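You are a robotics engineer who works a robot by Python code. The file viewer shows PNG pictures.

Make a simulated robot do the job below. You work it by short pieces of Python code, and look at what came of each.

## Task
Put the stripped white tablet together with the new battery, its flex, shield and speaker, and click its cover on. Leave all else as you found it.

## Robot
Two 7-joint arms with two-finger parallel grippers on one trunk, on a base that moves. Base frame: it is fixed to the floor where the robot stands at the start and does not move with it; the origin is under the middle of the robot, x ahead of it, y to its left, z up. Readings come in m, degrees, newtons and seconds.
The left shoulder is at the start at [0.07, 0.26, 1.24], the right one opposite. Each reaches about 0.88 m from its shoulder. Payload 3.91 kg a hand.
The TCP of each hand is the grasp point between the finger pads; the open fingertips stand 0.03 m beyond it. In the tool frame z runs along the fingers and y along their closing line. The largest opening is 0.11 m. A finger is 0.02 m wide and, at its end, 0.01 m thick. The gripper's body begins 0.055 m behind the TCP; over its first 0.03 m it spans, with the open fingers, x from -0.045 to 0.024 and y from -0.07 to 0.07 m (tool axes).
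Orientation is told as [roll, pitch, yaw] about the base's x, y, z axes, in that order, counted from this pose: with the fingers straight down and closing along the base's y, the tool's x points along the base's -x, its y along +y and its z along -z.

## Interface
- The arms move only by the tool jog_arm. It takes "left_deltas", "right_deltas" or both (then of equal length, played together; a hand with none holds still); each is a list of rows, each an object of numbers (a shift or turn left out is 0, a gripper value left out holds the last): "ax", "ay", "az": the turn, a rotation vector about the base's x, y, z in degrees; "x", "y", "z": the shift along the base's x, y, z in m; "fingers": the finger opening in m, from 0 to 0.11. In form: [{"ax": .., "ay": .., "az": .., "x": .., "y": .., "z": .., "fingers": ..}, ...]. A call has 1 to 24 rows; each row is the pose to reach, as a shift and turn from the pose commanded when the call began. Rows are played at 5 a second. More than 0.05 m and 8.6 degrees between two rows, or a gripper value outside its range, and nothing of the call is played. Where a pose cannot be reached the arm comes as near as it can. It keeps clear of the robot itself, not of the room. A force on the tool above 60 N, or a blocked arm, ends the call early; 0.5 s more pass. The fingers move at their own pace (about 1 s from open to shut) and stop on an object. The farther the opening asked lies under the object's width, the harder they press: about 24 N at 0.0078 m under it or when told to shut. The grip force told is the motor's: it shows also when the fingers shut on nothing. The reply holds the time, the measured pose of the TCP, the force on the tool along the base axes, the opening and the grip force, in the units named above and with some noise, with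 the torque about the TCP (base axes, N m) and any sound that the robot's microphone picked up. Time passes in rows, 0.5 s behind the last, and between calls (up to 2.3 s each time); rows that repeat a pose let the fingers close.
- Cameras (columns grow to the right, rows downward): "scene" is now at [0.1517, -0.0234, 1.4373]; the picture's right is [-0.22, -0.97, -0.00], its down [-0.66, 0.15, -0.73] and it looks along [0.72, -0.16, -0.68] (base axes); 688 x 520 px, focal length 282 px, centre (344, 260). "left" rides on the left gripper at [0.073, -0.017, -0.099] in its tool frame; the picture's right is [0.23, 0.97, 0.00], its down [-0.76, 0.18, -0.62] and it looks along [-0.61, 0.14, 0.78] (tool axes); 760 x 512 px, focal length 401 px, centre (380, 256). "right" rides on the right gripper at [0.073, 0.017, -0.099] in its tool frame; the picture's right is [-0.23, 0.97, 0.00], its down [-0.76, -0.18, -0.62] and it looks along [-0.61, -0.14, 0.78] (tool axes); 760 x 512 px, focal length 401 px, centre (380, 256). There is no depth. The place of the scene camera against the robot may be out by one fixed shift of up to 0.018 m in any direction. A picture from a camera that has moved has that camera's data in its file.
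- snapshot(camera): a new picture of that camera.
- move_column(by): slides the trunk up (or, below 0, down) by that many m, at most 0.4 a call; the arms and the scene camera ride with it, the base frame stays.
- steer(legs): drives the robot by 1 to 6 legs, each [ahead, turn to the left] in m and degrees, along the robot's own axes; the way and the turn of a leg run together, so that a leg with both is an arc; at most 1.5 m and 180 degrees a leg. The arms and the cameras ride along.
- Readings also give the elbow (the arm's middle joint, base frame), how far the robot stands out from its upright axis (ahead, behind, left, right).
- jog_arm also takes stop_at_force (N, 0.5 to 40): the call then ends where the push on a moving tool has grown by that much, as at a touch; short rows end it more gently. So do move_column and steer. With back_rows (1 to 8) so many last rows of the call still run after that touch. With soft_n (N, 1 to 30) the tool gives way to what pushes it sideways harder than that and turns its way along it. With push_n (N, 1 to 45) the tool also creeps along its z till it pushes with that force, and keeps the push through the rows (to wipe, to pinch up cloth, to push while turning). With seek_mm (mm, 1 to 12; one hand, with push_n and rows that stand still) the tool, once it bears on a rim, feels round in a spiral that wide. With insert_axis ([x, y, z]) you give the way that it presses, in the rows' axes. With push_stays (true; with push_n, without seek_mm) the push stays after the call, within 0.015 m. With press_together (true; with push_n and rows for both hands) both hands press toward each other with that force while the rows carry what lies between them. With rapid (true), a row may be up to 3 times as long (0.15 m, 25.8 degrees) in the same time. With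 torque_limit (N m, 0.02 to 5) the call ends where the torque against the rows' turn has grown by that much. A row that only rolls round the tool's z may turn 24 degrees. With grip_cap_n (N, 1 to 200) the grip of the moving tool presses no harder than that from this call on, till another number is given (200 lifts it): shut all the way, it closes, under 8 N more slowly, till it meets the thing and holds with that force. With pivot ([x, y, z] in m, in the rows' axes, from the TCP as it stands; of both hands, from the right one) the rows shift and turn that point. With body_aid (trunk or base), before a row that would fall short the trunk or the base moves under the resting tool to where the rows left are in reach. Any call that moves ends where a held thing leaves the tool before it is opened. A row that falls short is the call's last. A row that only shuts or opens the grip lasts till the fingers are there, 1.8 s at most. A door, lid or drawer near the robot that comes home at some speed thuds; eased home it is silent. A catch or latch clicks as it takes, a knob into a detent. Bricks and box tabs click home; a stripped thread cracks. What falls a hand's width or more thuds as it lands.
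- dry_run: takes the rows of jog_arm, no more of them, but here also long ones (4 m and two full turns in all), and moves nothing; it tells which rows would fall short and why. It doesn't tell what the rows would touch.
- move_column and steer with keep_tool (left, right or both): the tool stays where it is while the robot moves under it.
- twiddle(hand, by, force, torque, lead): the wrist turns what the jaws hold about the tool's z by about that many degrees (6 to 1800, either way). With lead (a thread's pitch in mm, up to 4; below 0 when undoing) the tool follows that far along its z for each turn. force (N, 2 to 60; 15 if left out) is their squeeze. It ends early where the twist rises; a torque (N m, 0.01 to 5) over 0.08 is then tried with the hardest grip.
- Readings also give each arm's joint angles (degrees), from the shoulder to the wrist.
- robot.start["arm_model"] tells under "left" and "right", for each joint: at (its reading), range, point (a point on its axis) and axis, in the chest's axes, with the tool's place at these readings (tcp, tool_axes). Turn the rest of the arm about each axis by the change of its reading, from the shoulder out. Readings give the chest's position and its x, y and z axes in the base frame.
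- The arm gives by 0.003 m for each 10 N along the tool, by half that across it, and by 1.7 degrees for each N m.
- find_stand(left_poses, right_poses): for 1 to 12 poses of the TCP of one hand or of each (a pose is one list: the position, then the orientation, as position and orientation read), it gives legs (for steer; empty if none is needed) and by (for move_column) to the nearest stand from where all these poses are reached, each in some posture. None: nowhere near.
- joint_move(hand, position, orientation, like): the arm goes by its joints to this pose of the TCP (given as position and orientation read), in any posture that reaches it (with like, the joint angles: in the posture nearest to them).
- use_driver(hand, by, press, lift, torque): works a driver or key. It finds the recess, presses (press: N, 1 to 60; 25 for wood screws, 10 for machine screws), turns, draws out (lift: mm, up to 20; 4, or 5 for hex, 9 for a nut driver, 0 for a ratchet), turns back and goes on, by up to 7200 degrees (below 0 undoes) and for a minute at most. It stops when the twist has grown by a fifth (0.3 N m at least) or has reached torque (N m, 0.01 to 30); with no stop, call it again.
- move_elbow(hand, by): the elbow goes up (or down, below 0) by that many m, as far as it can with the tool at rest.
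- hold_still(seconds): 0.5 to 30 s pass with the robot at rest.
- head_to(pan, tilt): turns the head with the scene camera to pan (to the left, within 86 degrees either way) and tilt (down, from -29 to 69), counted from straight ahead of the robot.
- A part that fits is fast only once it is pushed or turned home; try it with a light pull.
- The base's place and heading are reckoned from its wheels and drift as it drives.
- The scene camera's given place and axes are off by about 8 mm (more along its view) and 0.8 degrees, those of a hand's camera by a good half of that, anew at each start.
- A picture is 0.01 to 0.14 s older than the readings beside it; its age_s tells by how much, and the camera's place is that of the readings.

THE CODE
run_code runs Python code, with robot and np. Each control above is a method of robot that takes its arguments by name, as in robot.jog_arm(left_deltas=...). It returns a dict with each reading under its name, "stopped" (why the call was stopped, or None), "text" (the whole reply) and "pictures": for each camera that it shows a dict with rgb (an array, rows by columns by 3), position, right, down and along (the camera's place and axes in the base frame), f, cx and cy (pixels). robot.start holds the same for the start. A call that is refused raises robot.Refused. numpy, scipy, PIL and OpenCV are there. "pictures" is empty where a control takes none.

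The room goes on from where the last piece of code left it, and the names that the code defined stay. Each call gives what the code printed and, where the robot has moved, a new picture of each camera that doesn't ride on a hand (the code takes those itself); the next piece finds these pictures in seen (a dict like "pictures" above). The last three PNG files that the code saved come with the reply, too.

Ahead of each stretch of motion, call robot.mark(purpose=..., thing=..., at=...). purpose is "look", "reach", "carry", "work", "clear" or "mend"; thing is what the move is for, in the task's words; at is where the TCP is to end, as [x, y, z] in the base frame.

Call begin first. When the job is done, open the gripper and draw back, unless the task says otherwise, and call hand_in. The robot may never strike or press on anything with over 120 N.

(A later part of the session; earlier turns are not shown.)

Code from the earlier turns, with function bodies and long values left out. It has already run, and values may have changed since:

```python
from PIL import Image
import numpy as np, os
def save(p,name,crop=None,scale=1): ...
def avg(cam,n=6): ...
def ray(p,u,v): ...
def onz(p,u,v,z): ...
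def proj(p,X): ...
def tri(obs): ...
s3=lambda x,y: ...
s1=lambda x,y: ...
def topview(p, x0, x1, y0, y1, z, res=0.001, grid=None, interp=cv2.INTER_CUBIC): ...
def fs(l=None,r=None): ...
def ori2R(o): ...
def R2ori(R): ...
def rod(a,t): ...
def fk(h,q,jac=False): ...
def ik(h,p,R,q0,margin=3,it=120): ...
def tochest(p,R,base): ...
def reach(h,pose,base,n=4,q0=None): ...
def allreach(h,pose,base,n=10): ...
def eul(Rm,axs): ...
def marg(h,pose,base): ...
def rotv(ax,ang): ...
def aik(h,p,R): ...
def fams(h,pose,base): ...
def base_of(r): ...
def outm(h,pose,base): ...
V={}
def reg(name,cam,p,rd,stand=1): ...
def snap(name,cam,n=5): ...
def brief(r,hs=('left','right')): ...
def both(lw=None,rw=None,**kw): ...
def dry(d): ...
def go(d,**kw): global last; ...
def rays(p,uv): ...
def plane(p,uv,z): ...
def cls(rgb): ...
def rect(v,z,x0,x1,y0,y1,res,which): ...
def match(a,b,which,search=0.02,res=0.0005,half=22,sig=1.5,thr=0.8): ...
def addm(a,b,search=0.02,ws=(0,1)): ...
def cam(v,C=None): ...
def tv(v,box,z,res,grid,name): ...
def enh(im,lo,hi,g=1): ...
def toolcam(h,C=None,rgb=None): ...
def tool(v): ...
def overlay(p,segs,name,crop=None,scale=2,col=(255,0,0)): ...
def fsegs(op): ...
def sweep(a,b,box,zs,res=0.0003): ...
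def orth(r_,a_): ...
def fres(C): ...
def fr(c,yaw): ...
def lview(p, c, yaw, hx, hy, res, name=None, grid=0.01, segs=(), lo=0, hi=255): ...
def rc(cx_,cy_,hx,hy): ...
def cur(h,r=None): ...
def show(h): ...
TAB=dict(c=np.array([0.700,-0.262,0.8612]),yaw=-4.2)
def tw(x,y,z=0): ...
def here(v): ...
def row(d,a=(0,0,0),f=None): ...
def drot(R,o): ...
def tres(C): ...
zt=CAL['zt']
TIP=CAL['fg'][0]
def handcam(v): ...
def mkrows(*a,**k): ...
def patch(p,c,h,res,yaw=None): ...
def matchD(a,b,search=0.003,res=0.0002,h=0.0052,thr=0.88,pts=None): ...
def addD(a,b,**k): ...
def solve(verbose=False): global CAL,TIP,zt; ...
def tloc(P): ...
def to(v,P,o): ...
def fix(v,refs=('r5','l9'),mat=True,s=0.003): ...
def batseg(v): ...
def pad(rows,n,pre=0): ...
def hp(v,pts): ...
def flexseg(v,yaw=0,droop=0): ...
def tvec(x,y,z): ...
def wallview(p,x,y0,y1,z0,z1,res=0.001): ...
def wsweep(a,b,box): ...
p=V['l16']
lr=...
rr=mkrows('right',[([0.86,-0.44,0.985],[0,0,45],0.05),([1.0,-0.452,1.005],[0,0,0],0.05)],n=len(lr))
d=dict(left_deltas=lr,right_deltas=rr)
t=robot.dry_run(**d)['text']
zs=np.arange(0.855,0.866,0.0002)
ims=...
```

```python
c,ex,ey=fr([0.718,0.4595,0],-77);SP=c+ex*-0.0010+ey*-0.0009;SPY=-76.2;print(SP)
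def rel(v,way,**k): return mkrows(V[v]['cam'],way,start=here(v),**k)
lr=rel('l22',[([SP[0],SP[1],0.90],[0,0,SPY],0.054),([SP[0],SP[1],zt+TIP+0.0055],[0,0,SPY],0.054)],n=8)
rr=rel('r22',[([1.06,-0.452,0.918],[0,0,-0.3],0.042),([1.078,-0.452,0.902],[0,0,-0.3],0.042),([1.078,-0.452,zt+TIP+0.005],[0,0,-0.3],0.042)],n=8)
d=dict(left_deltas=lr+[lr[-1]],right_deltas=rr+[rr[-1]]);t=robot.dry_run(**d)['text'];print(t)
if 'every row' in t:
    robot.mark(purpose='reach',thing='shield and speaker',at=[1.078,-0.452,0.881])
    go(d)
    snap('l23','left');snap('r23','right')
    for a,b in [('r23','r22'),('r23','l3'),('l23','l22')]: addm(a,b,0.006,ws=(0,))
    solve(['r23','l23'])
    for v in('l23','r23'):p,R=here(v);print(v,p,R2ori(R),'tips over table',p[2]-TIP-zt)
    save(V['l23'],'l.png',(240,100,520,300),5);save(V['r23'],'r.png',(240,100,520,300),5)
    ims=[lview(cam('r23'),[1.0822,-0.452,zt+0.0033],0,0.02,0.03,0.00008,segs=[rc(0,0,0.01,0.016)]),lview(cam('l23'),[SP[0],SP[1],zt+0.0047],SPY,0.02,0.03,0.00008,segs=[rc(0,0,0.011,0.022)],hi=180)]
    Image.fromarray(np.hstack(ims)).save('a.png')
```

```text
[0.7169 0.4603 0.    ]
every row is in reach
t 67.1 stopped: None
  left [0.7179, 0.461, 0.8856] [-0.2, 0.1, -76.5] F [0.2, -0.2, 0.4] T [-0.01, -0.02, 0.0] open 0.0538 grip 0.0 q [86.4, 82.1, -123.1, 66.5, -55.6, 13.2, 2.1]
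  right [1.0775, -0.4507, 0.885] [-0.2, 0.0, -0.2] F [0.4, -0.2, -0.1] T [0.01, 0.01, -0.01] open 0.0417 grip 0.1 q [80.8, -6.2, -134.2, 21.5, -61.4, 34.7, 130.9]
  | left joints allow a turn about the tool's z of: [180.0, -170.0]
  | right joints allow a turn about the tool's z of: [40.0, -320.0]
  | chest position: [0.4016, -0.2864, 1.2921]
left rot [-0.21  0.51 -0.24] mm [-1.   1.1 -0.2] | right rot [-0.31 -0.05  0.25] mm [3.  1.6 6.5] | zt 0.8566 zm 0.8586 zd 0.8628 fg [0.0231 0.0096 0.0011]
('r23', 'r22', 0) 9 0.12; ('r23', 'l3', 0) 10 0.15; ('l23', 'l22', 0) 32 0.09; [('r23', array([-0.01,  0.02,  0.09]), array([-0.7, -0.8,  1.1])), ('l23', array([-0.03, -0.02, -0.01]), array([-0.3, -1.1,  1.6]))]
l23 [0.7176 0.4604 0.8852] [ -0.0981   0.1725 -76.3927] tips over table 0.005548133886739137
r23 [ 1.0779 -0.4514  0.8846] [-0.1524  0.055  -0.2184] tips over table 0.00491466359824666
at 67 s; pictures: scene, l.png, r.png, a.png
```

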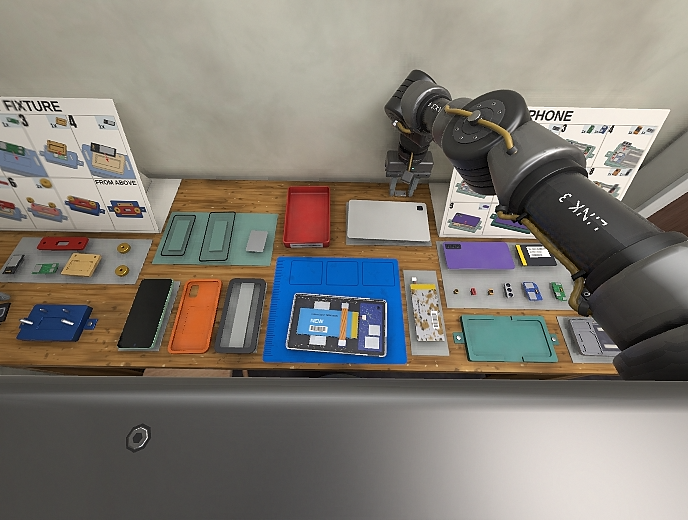

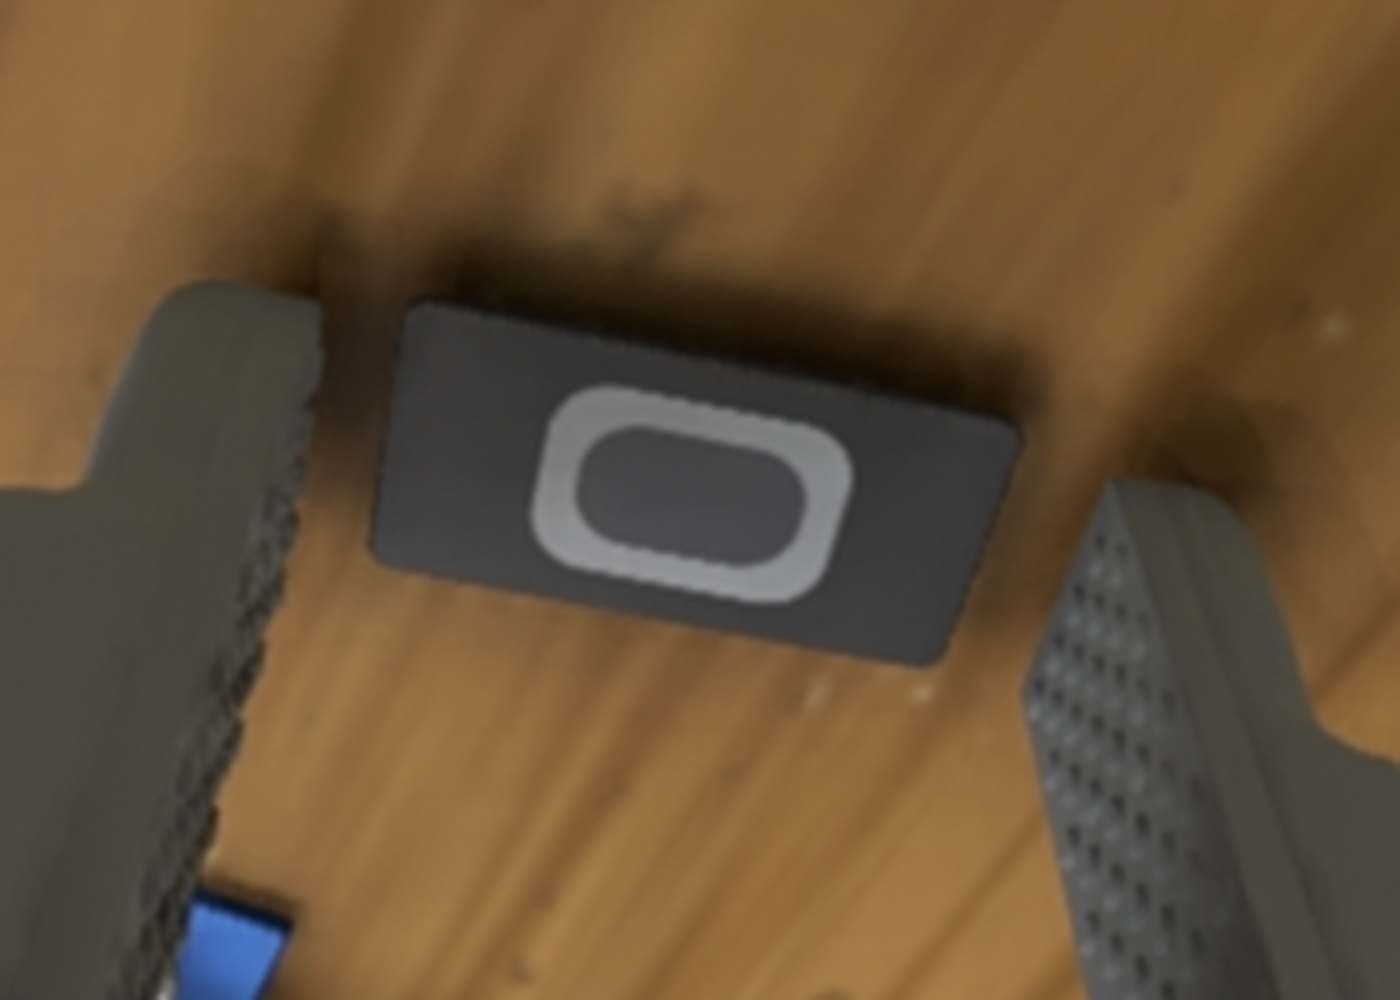

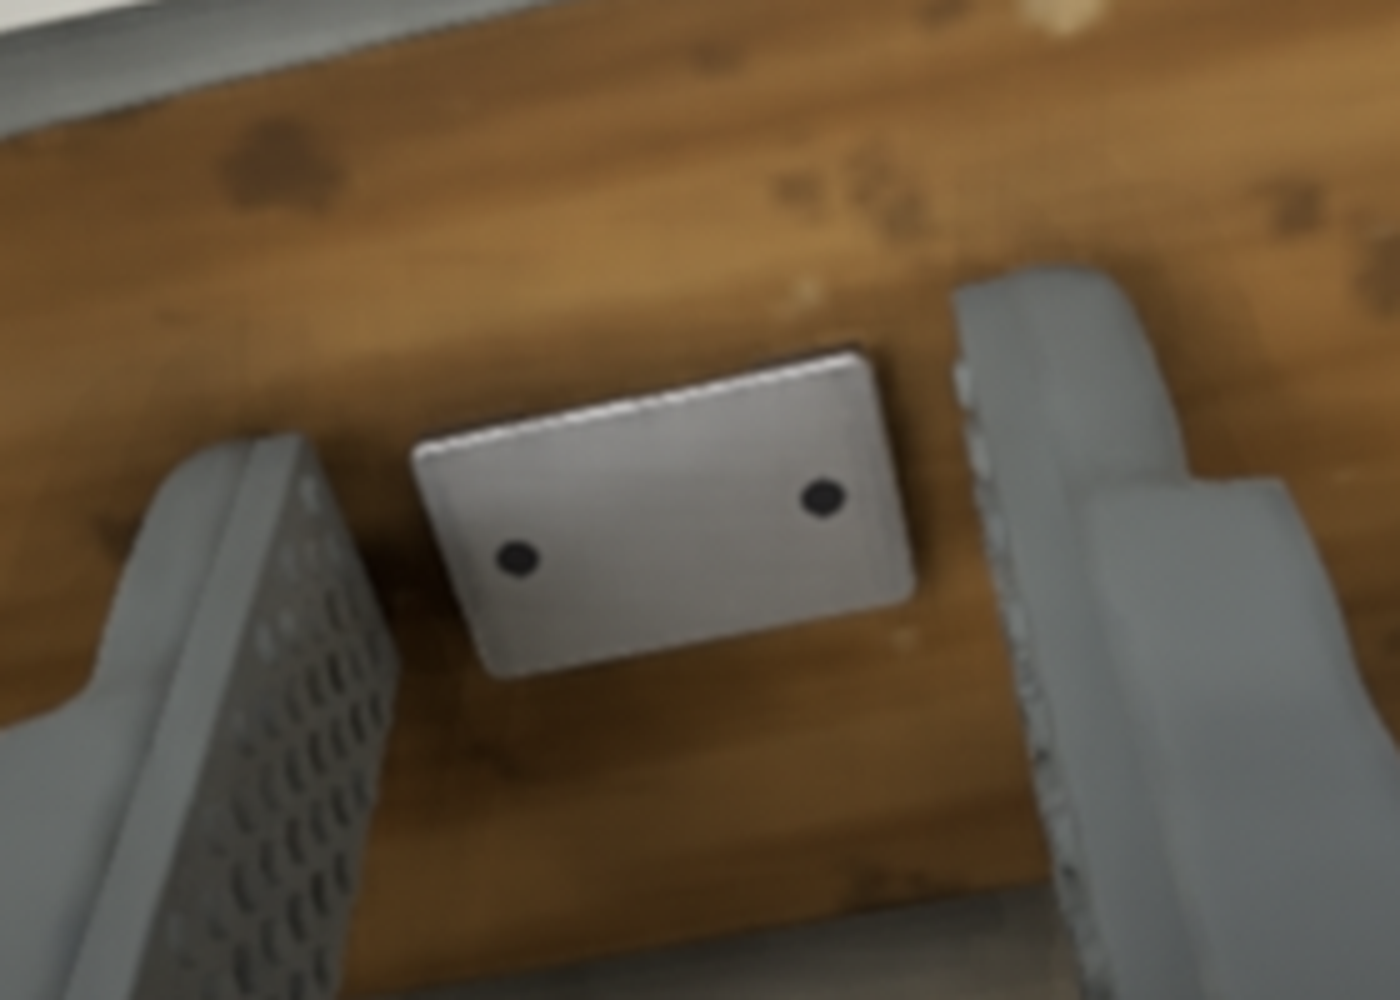

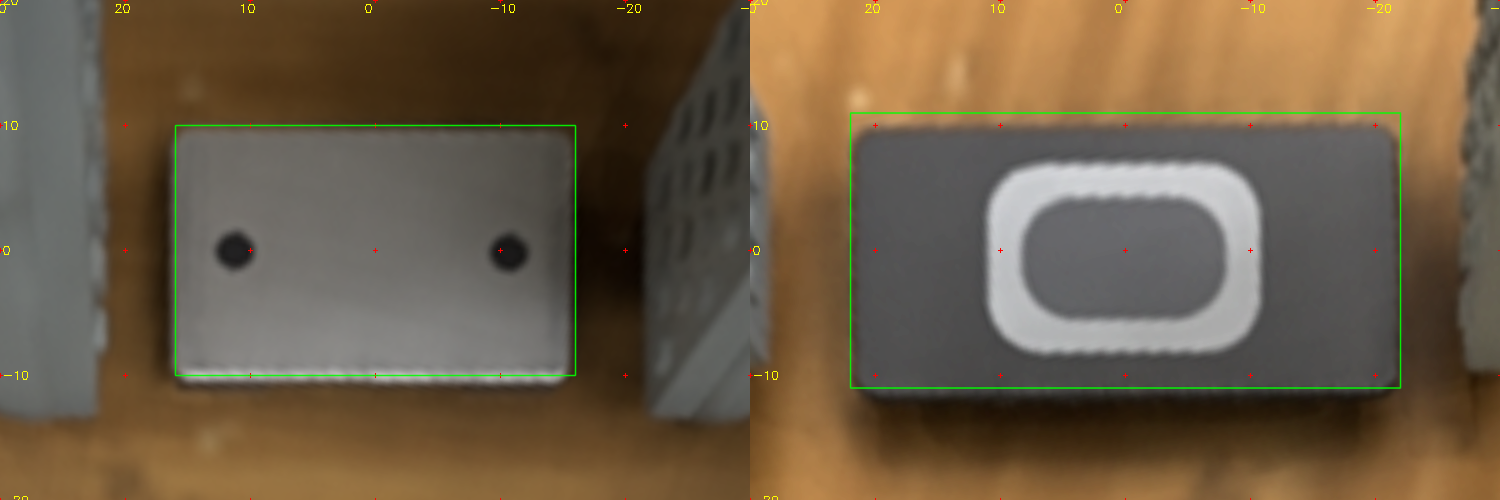

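```python
dl=np.array([-0.0006,0.0003,-0.0032]);dr=np.array([0,-0.0003,-0.0039])
go(dict(left_deltas=[row(dl*.5,f=0.050),row(dl),row(dl)],right_deltas=[row(dr*.5,f=0.038),row(dr),row(dr)]))
snap('l24','left',8);snap('r24','right')
for a,b in [('r24','r23'),('r24','r22'),('l24','l23'),('l24','l22')]: addm(a,b,0.006,ws=(0,))
solve(['r24','l24'])
for v in('l24','r24'):p,R=here(v);print(v,p,R2ori(R),'tips over table',p[2]-TIP-zt)
ims=[lview(cam(v),[SP[0],SP[1],zt+0.0047],SPY,0.02,0.03,0.00008,lo=0,hi=90) for v in('l24','l22')]
Image.fromarray(np.hstack(ims)).save('a.png')
ims=[lview(cam(v),[SP[0],SP[1],zt+0.0047],SPY,0.025,0.03,0.00016,lo=0,hi=110,segs=[rc(-0.0006,0,0.011,0.022)]) for v in('s0','s1','s4','s15')]
Image.fromarray(np.hstack(ims)).save('b.png')
```

```text
t 68.1 stopped: None
  left [0.7175, 0.4611, 0.8821] [-0.2, 0.1, -76.5] F [0.4, 0.2, -0.4] T [-0.01, 0.03, 0.02] open 0.0498 grip 0.0 q [85.8, 81.8, -123.3, 66.2, -54.9, 13.5, 2.3]
  right [1.0793, -0.4514, 0.8803] [-0.2, 0.0, -0.2] F [0.0, 0.3, 0.0] T [-0.03, -0.02, -0.03] open 0.0375 grip 0.0 q [80.2, -6.7, -136.2, 20.7, -60.1, 36.2, 131.8]
  | left joints allow a turn about the tool's z of: [180.0, -170.0]
  | right joints allow a turn about the tool's z of: [40.0, -320.0]
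  | chest position: [0.4017, -0.2864, 1.2921]
left rot [-0.21  0.51 -0.24] mm [-1.   1.  -0.2] | right rot [-0.31 -0.05  0.24] mm [3.  1.6 6.5] | zt 0.8566 zm 0.8586 zd 0.8627 fg [0.0231 0.0096 0.0011]
('r24', 'r23', 0) 23 0.08; ('r24', 'r22', 0) 9 0.15; ('l24', 'l23', 0) 31 0.07; ('l24', 'l22', 0) 30 0.07; [('r24', array([ 0.01, -0.01,  0.05]), array([-0.2,  0.1,  0.8])), ('l24', array([-0.03,  0.03,  0.02]), array([ 0.6,  0.2, -0.4]))]
l24 [0.7176 0.4604 0.8825] [ -0.0734   0.1694 -76.3962] tips over table 0.002838110983933384
r24 [ 1.0782 -0.4515  0.8802] [-0.2287  0.0066 -0.2806] tips over table 0.0005053541304976816
at 68 s; pictures: scene, a.png, b.png
```

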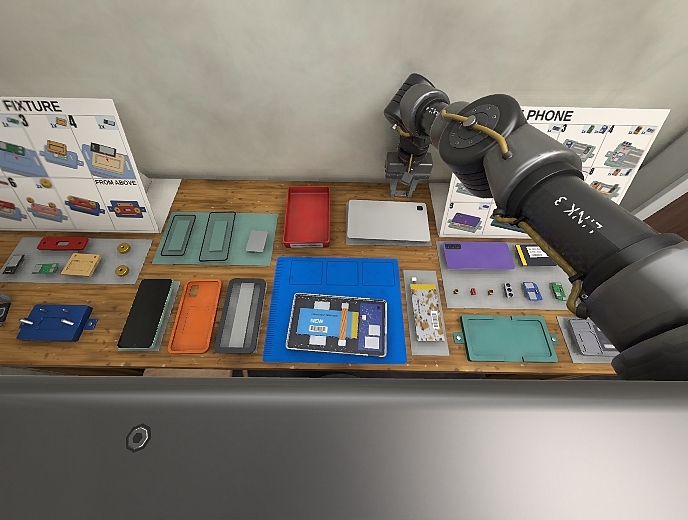

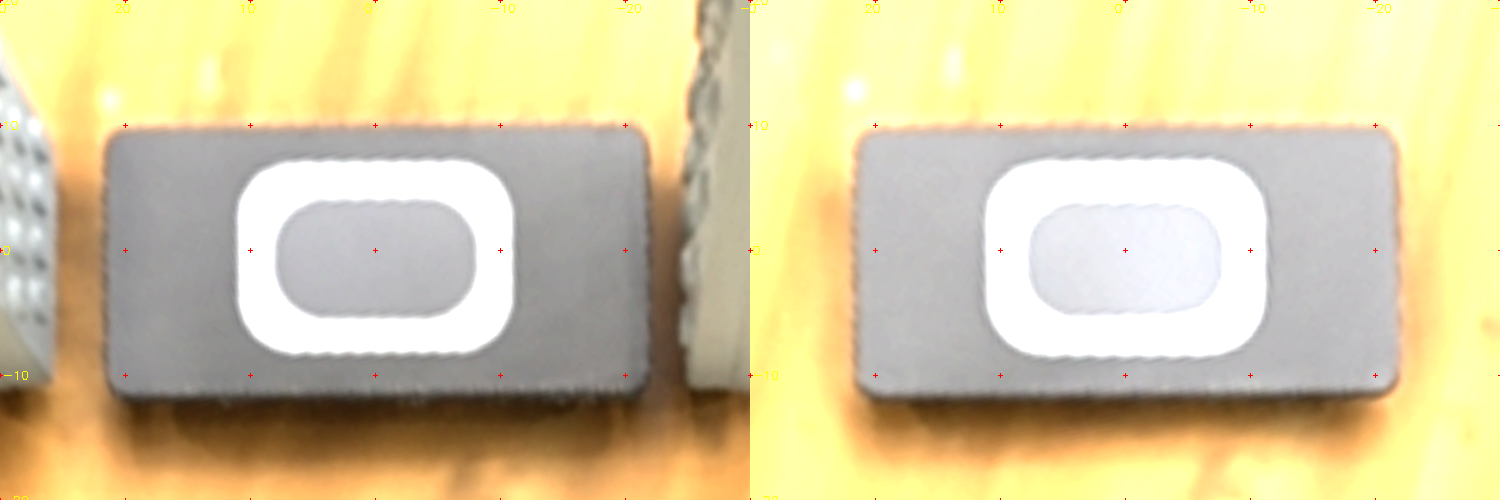

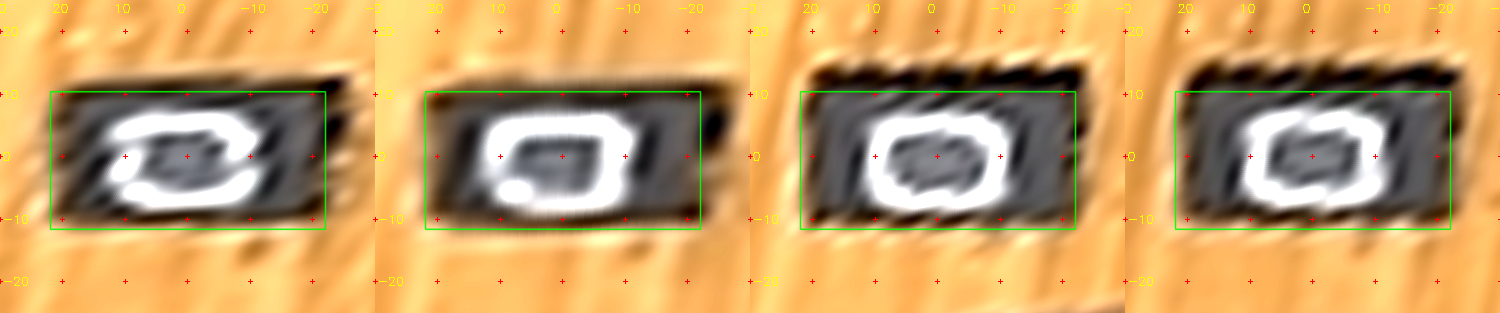

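```python
dl=np.array([-0.0004,0.0004,-0.0005]);dr=np.array([0,0,0.0003])
L=[row(dl),row(dl,f=0.038),row(dl,f=0.038),row(dl+[0,0,0.004]),row(dl+[0,0,0.012])]
Rr=[row(dr),row(dr,f=0.027),row(dr,f=0.027),row(dr+[0,0,0.004]),row(dr+[-0.004,0,0.012])]
go(dict(left_deltas=L,right_deltas=Rr))
robot.mark(purpose='carry',thing='shield',at=list(tw(0.0177,-0.079,0.025)))
last=robot.move_column(by=0.08);brief(last)
snap('l25','left',8);snap('r25','right')
save(V['l25'],'l.png',(240,100,520,300),5);save(V['r25'],'r.png',(240,100,520,300),5)
ims=[lview(handcam('r25'),[0.004,0,-TIP+0.0025],0,0.02,0.03,0.00008,segs=[rc(0,0,0.01,0.016)]),lview(handcam('l25'),[0,0,-TIP+0.0023],0,0.02,0.03,0.00008,segs=[rc(0,0,0.0108,0.0218)],hi=180)]
Image.fromarray(np.hstack(ims)).save('a.png')
```

```text
t 69.8 stopped: None
  left [0.7159, 0.4628, 0.8931] [-0.2, 0.1, -76.5] F [-0.3, -0.3, 0.6] T [0.0, 0.04, 0.05] open 0.0431 grip 14.2 q [87.6, 82.9, -122.2, 66.9, -57.6, 12.5, 1.1]
  right [1.0738, -0.4518, 0.8915] [-0.2, 0.0, -0.2] F [-0.5, 0.0, 1.0] T [0.02, -0.04, 0.0] open 0.0312 grip 11.8 q [81.8, -4.1, -126.6, 24.7, -65.3, 27.8, 128.0]
  | left joints allow a turn about the tool's z of: [170.0, -170.0]
  | right joints allow a turn about the tool's z of: [50.0, -320.0]
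  | chest position: [0.4003, -0.2867, 1.2933]
t 71.3 stopped: None
  left [0.716, 0.4633, 0.9727] [-0.3, 0.1, -76.5] F [0.1, 0.3, -0.5] T [-0.01, -0.02, 0.0] open 0.0431 grip 14.0 q [87.2, 82.9, -121.7, 66.7, -57.7, 12.5, 1.0]
  right [1.0748, -0.4514, 0.9712] [-0.3, 0.1, -0.2] F [0.7, 1.1, -0.4] T [0.0, -0.02, 0.02] open 0.0312 grip 11.9 q [81.8, -4.2, -127.4, 24.8, -64.8, 28.4, 128.6]
  | chest position: [0.4016, -0.2868, 1.3732]
at 71 s; pictures: scene, l.png, r.png, a.png
```

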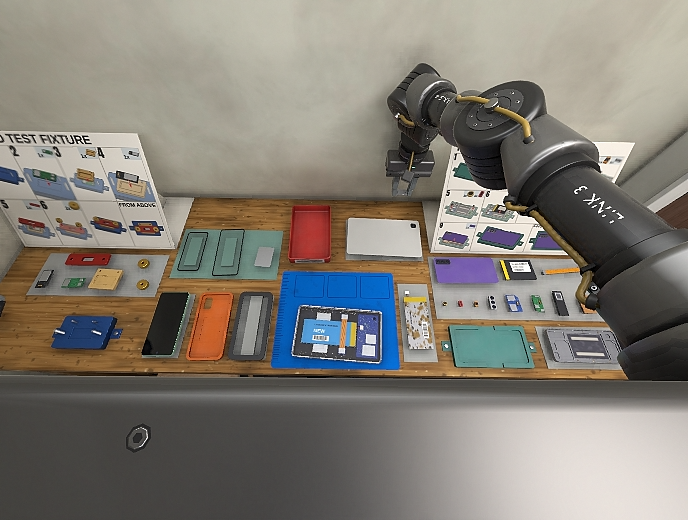

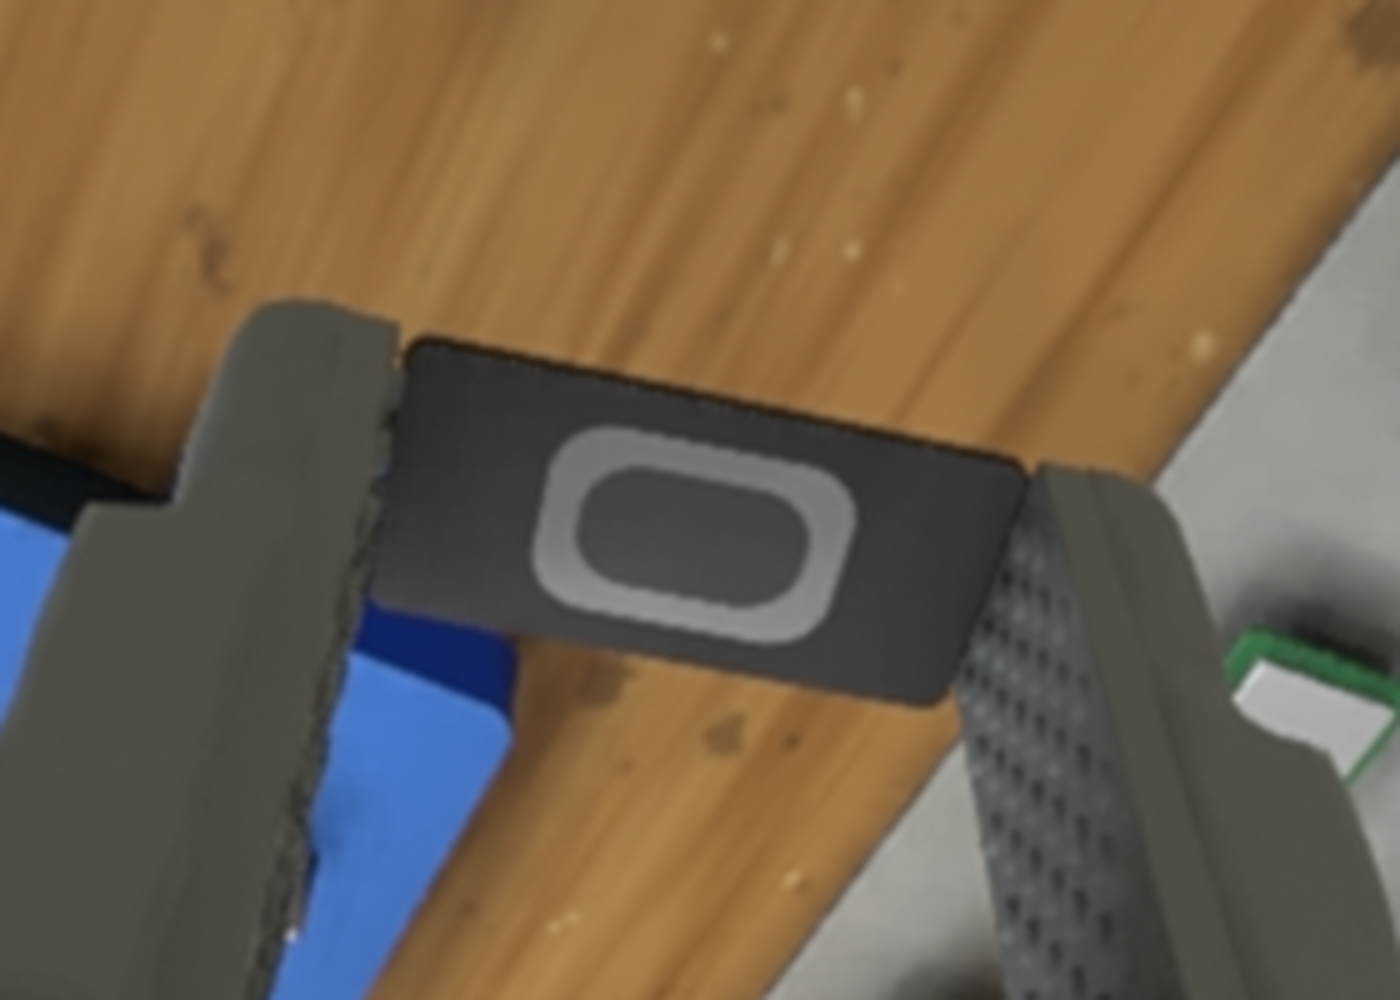

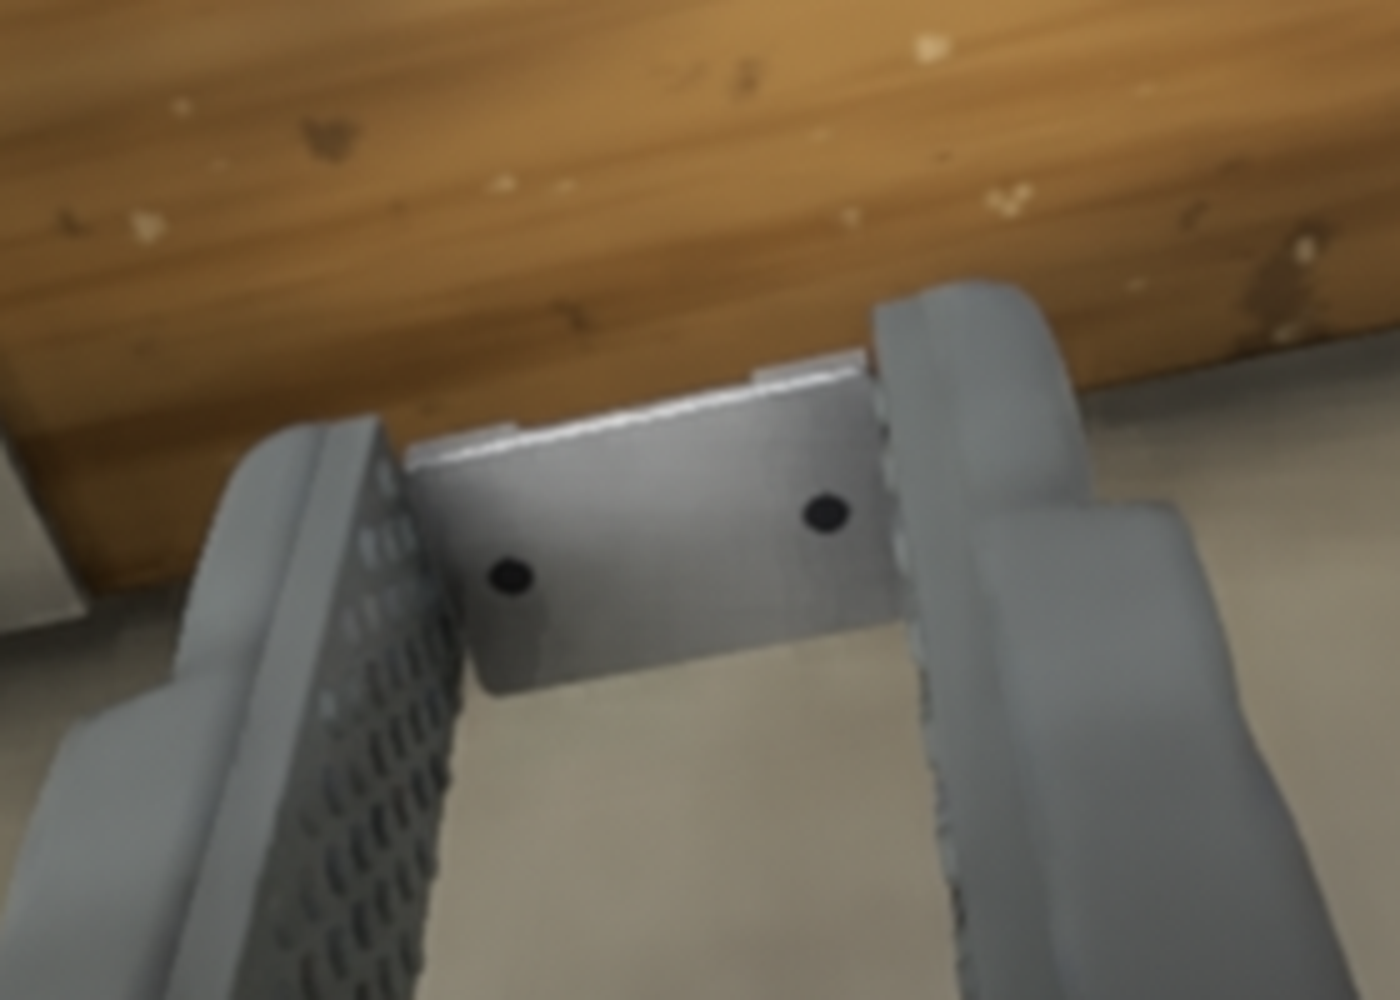

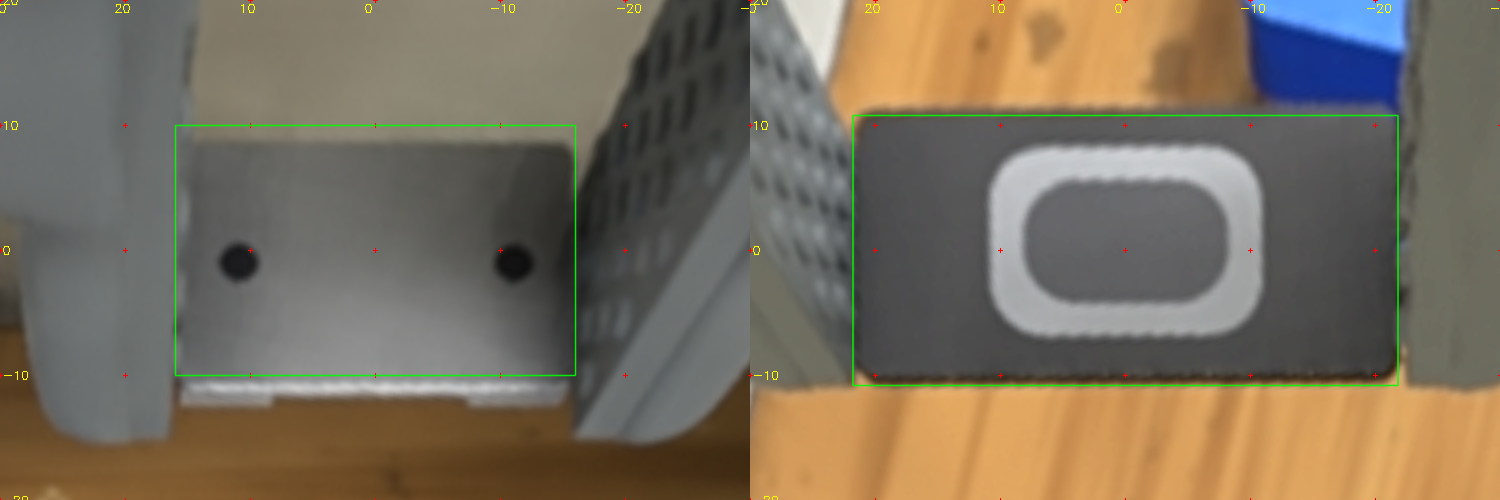

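```python
fix('l20',('l16','r12','r5'),mat=False)
ims=[lview(cam(v),tw(0.0179,-0.075,z),TAB['yaw'],0.02,0.02,0.00008,segs=[rc(0,0,0.005,0.004),rc(0,0,0.016,0.01)]) for v,z in(('r5',0.0013),('r4',0.0013),('l20',0.003))]
Image.fromarray(np.hstack(ims)).save('a.png')
lr=mkrows('left',[([0.79,0.22,0.97],[0,0,-145]),([0.80,0.03,0.96],[0,0,-205]),([0.755,-0.09,0.945],[0,0,-255])],dang=8.3)
rr=mkrows('right',[([0.93,-0.43,0.965],[0,0,25]),([0.77,-0.36,0.94],[0,0,75]),(tw(0.0179,-0.078,0.055),[0,0,85.8]),(tw(0.0179,-0.078,0.033),[0,0,85.8])],step=0.025,n=len(lr)-2)
d=dict(left_deltas=lr,right_deltas=pad(rr,len(lr)));t=robot.dry_run(**d)['text'];print(len(lr),t)
if 'every row' in t:
    go(d)
    snap('r26','right');snap('l26','left');fix('r26',('r12','r5'));save(V['r26'],'r.png',None,2);save(V['l26'],'l.png',None,2)
```

```text
l20 l16 8 [0.29 0.44] [0.4  0.08]
l20 r12 8 [0.2  0.43] [0.17 0.38]
l20 r5 10 [0.29 0.49] [0.95 0.84]
left rot [-0.21  0.5  -0.25] mm [-0.9  1.1 -0.2] | right rot [-0.31 -0.04  0.24] mm [2.9 1.6 6.4] | zt 0.8566 zm 0.8586 zd 0.8629 fg [0.0231 0.0096 0.0011]
('l20', 'l16', 2) 8 0.1; ('l20', 'r12', 2) 8 0.17; ('l20', 'r5', 2) 10 0.18; [('l20', array([ 0.05,  0.01, -0.05]), array([-0.2,  0.4, -0.9]))]
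TCP in tablet frame mm [-34.62 -27.24  55.17] [  0.12   0.45 176.11]
23 every row is in reach
t 76.4 stopped: None
  left [0.7552, -0.0906, 0.9433] [0.0, -0.1, 104.8] F [-0.2, 0.1, -0.2] T [-0.01, 0.0, 0.01] open 0.0431 grip 14.5 q [82.6, 24.9, -122.7, 123.2, -62.5, -24.5, -71.0]
  right [0.7135, -0.3414, 0.9002] [0.1, 0.2, 85.7] F [0.1, -0.5, 0.2] T [-0.01, 0.01, 0.0] open 0.0312 grip 12.1 q [72.3, 1.9, -118.5, 111.7, -69.2, -27.0, 113.7]
  | left joints allow a turn about the tool's z of: [100.0, -240.0]
  | right joints allow a turn about the tool's z of: [60.0, -290.0]
  | chest position: [0.4014, -0.2863, 1.377]
r26 r12 14 [-1.22  0.14] [0.24 0.47]
r26 r5 11 [-1.26 -0.16] [0.18 0.16]
left rot [-0.21  0.5  -0.25] mm [-0.9  1.  -0.2] | right rot [-0.28 -0.05  0.24] mm [3.  1.7 6.4] | zt 0.8566 zm 0.8586 zd 0.8629 fg [0.0231 0.0096 0.0011]
('r26', 'r12', 2) 14 0.1; ('r26', 'r12', 1) 10 0.31; ('r26', 'r5', 2) 11 0.36; ('r26', 'r5', 1) 6 0.29; [('r26', array([-0.19, -0.01, -0.  ]), array([-1.1,  0.3,  0.8]))]
TCP in tablet frame mm [ 18.45 -78.17  37.61] [ 0.01  0.39 85.58]
at 76 s; pictures: scene, a.png, r.png, l.png
```

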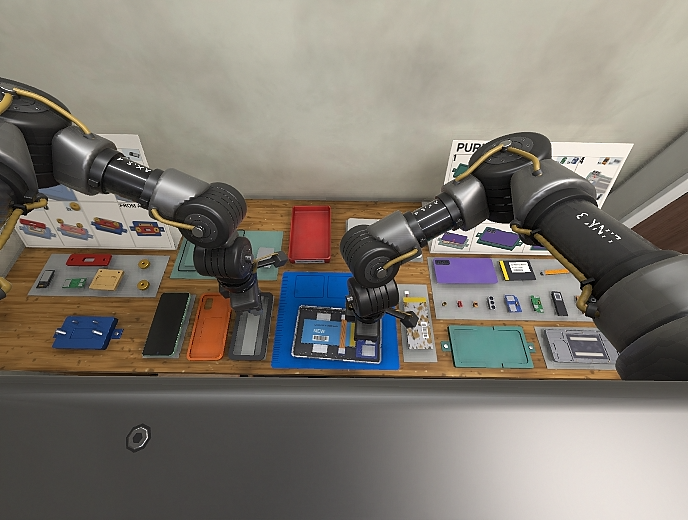

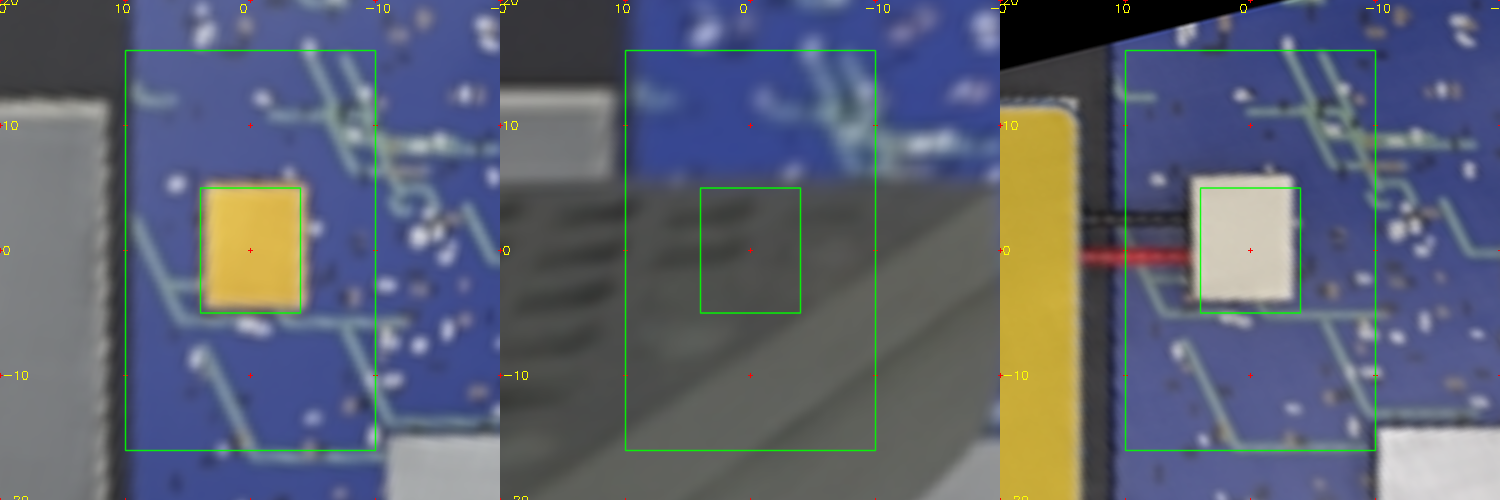

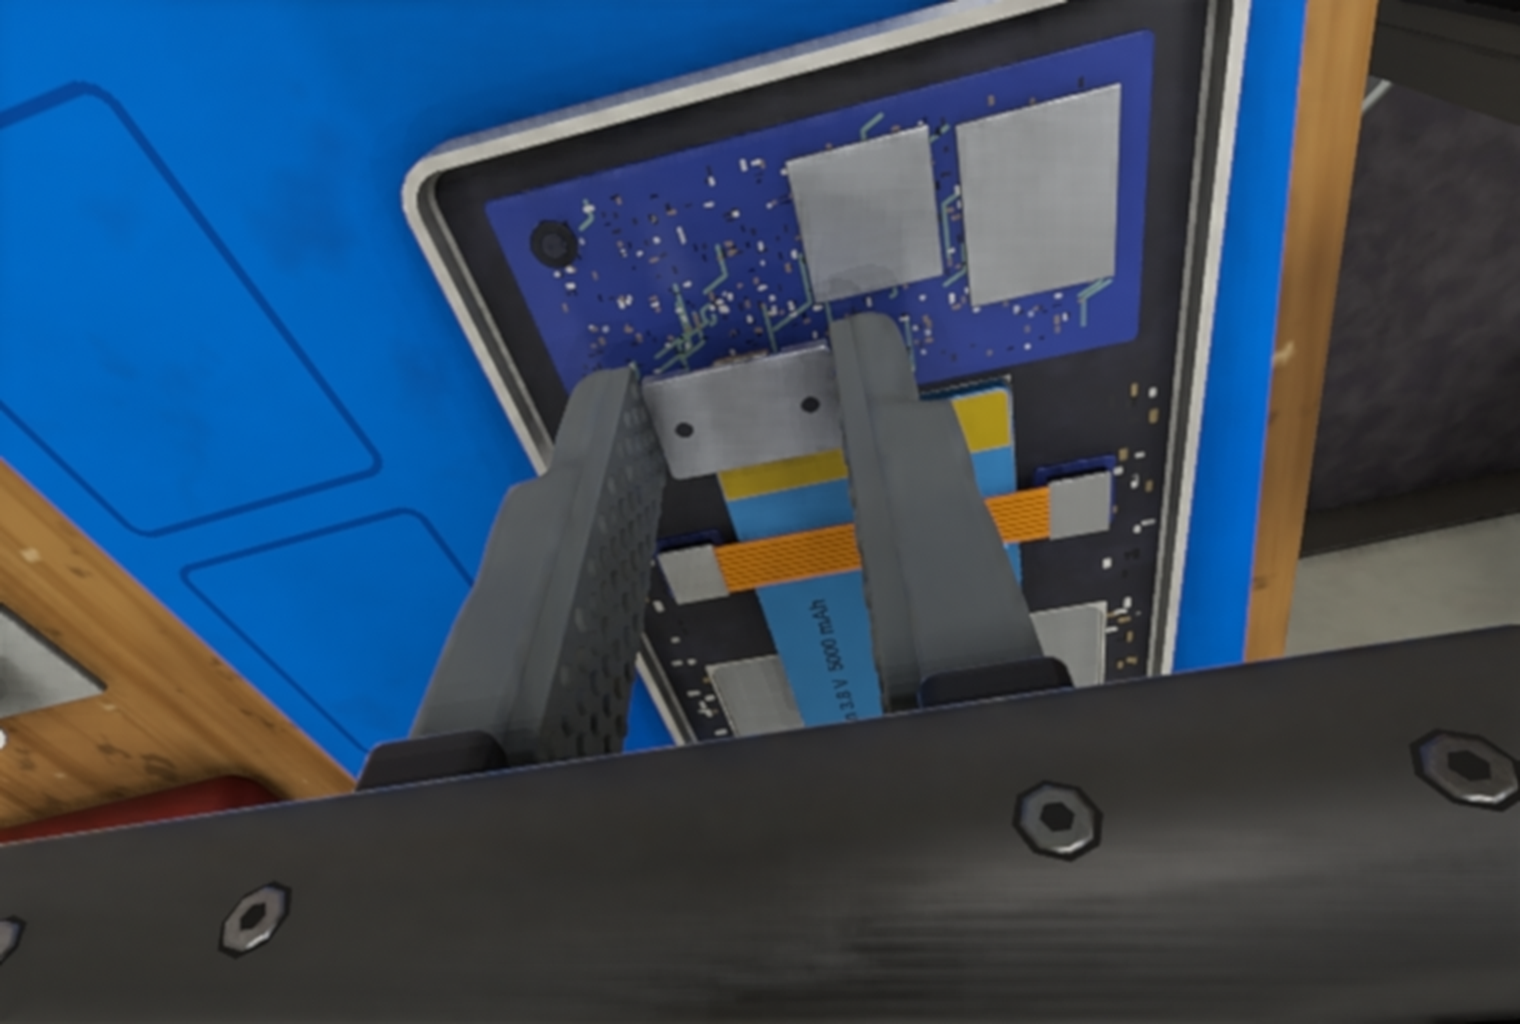

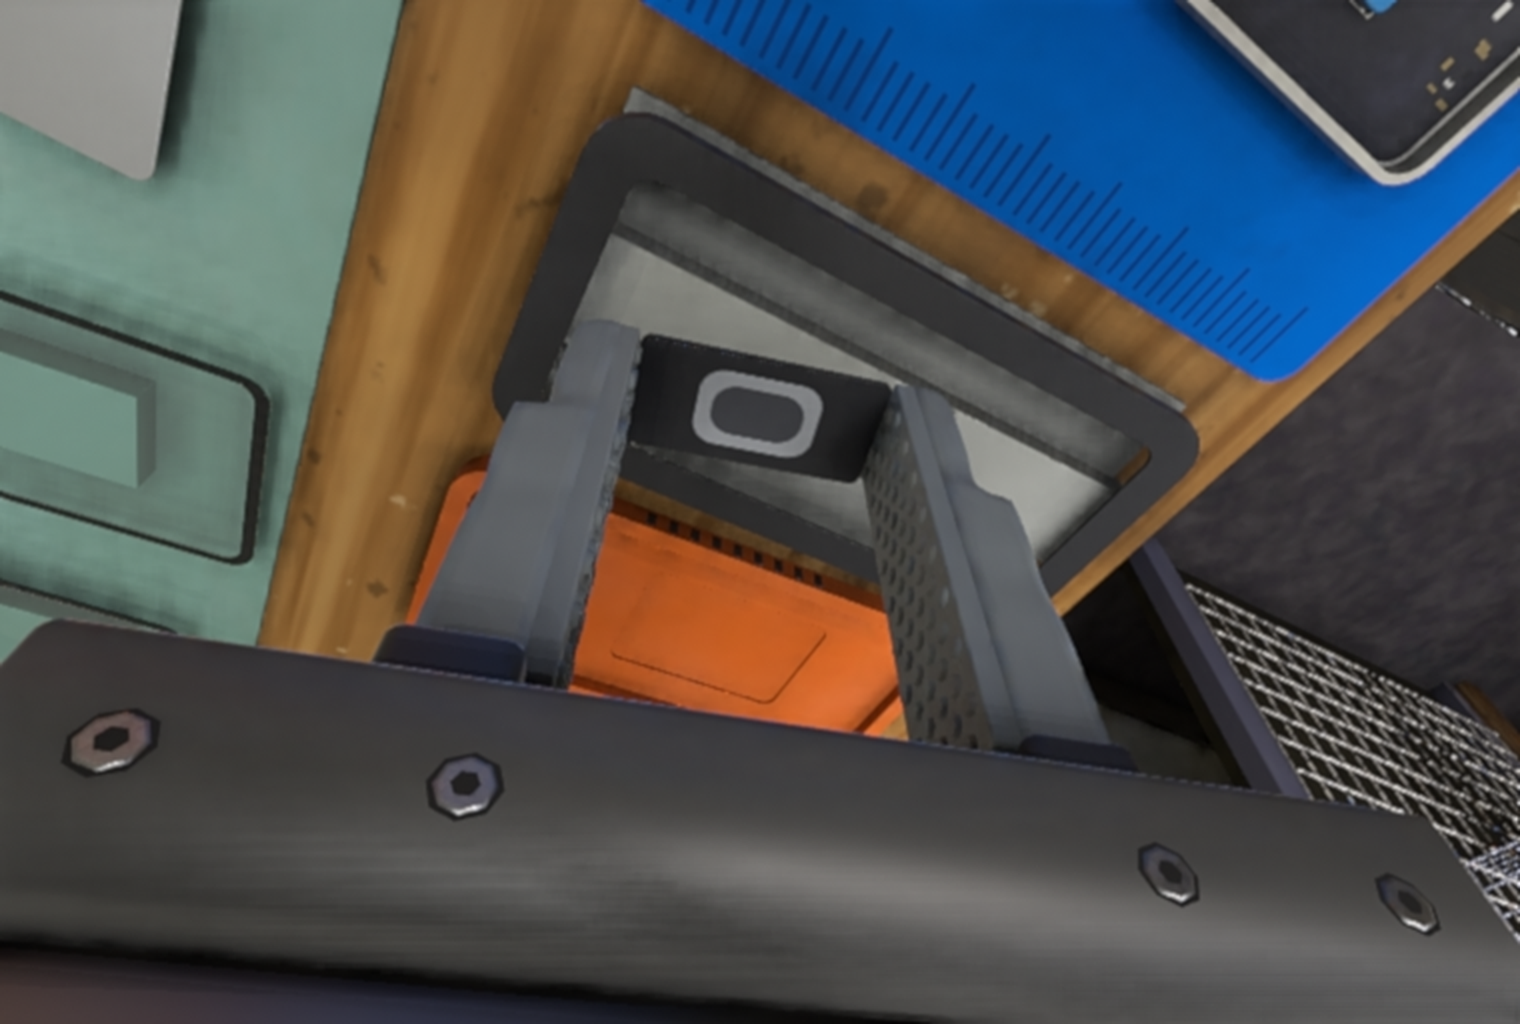

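```python
p,R=here('r26');a=drot(R,[0,0,85.8]);d0=tvec(0,0.0001,0)
robot.mark(purpose='work',thing='shield',at=list(tw(0.0184,-0.078,0.025)))
zz=[0.003,0.0055,0.0075]+[0.0075+0.0009*k for k in range(1,15)]
go(dict(right_deltas=[row(d0+[0,0,-z],a) for z in zz]),stop_at_force=6)
snap('r27','right');fix('r27',('r26','r12'),mat=False);save(V['r27'],'r.png',(240,100,520,300),5)
lview(handcam('r27'),[0.004,0,-TIP+0.0025],0,0.02,0.03,0.00008,'a.png',segs=[rc(0,0,0.01,0.016)]);
```

```text
t 78.9 stopped: stopped in row 10 (right hand): the force on the tool changed by as much as was asked; the commanded pose now lies on the row's line, as far along as the tool got
  right [0.7124, -0.341, 0.888] [0.2, -0.4, 85.7] F [-0.1, 0.2, 1.0] T [-0.01, 0.04, 0.01] open 0.0312 grip 11.9 q [71.8, 2.0, -119.5, 110.9, -67.4, -27.6, 112.5]
  | right joints allow a turn about the tool's z of: [60.0, -290.0]
  | chest position: [0.4012, -0.2868, 1.3736]
  | stopped in row 10 (right hand): the force on the tool changed by as much as was asked; the commanded pose now lies on the row's line, as far along as the tool got
r27 r26 22 [-1.26  1.86] [0.65 0.61]
r27 r12 12 [-1.48  1.93] [0.17 0.74]
left rot [-0.21  0.5  -0.26] mm [-0.9  1.  -0.1] | right rot [-0.28 -0.06  0.24] mm [3.  1.7 6.5] | zt 0.8565 zm 0.8585 zd 0.8628 fg [0.0231 0.0096 0.0011]
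('r27', 'r26', 2) 22 0.11; ('r27', 'r12', 2) 12 0.09; [('r27', array([-0.04,  0.02, -0.09]), array([-1. ,  0.7,  1.4]))]
TCP in tablet frame mm [ 17.21 -77.86  25.94] [ 0.11 -0.26 85.52]
at 79 s; pictures: scene, r.png, a.png
```

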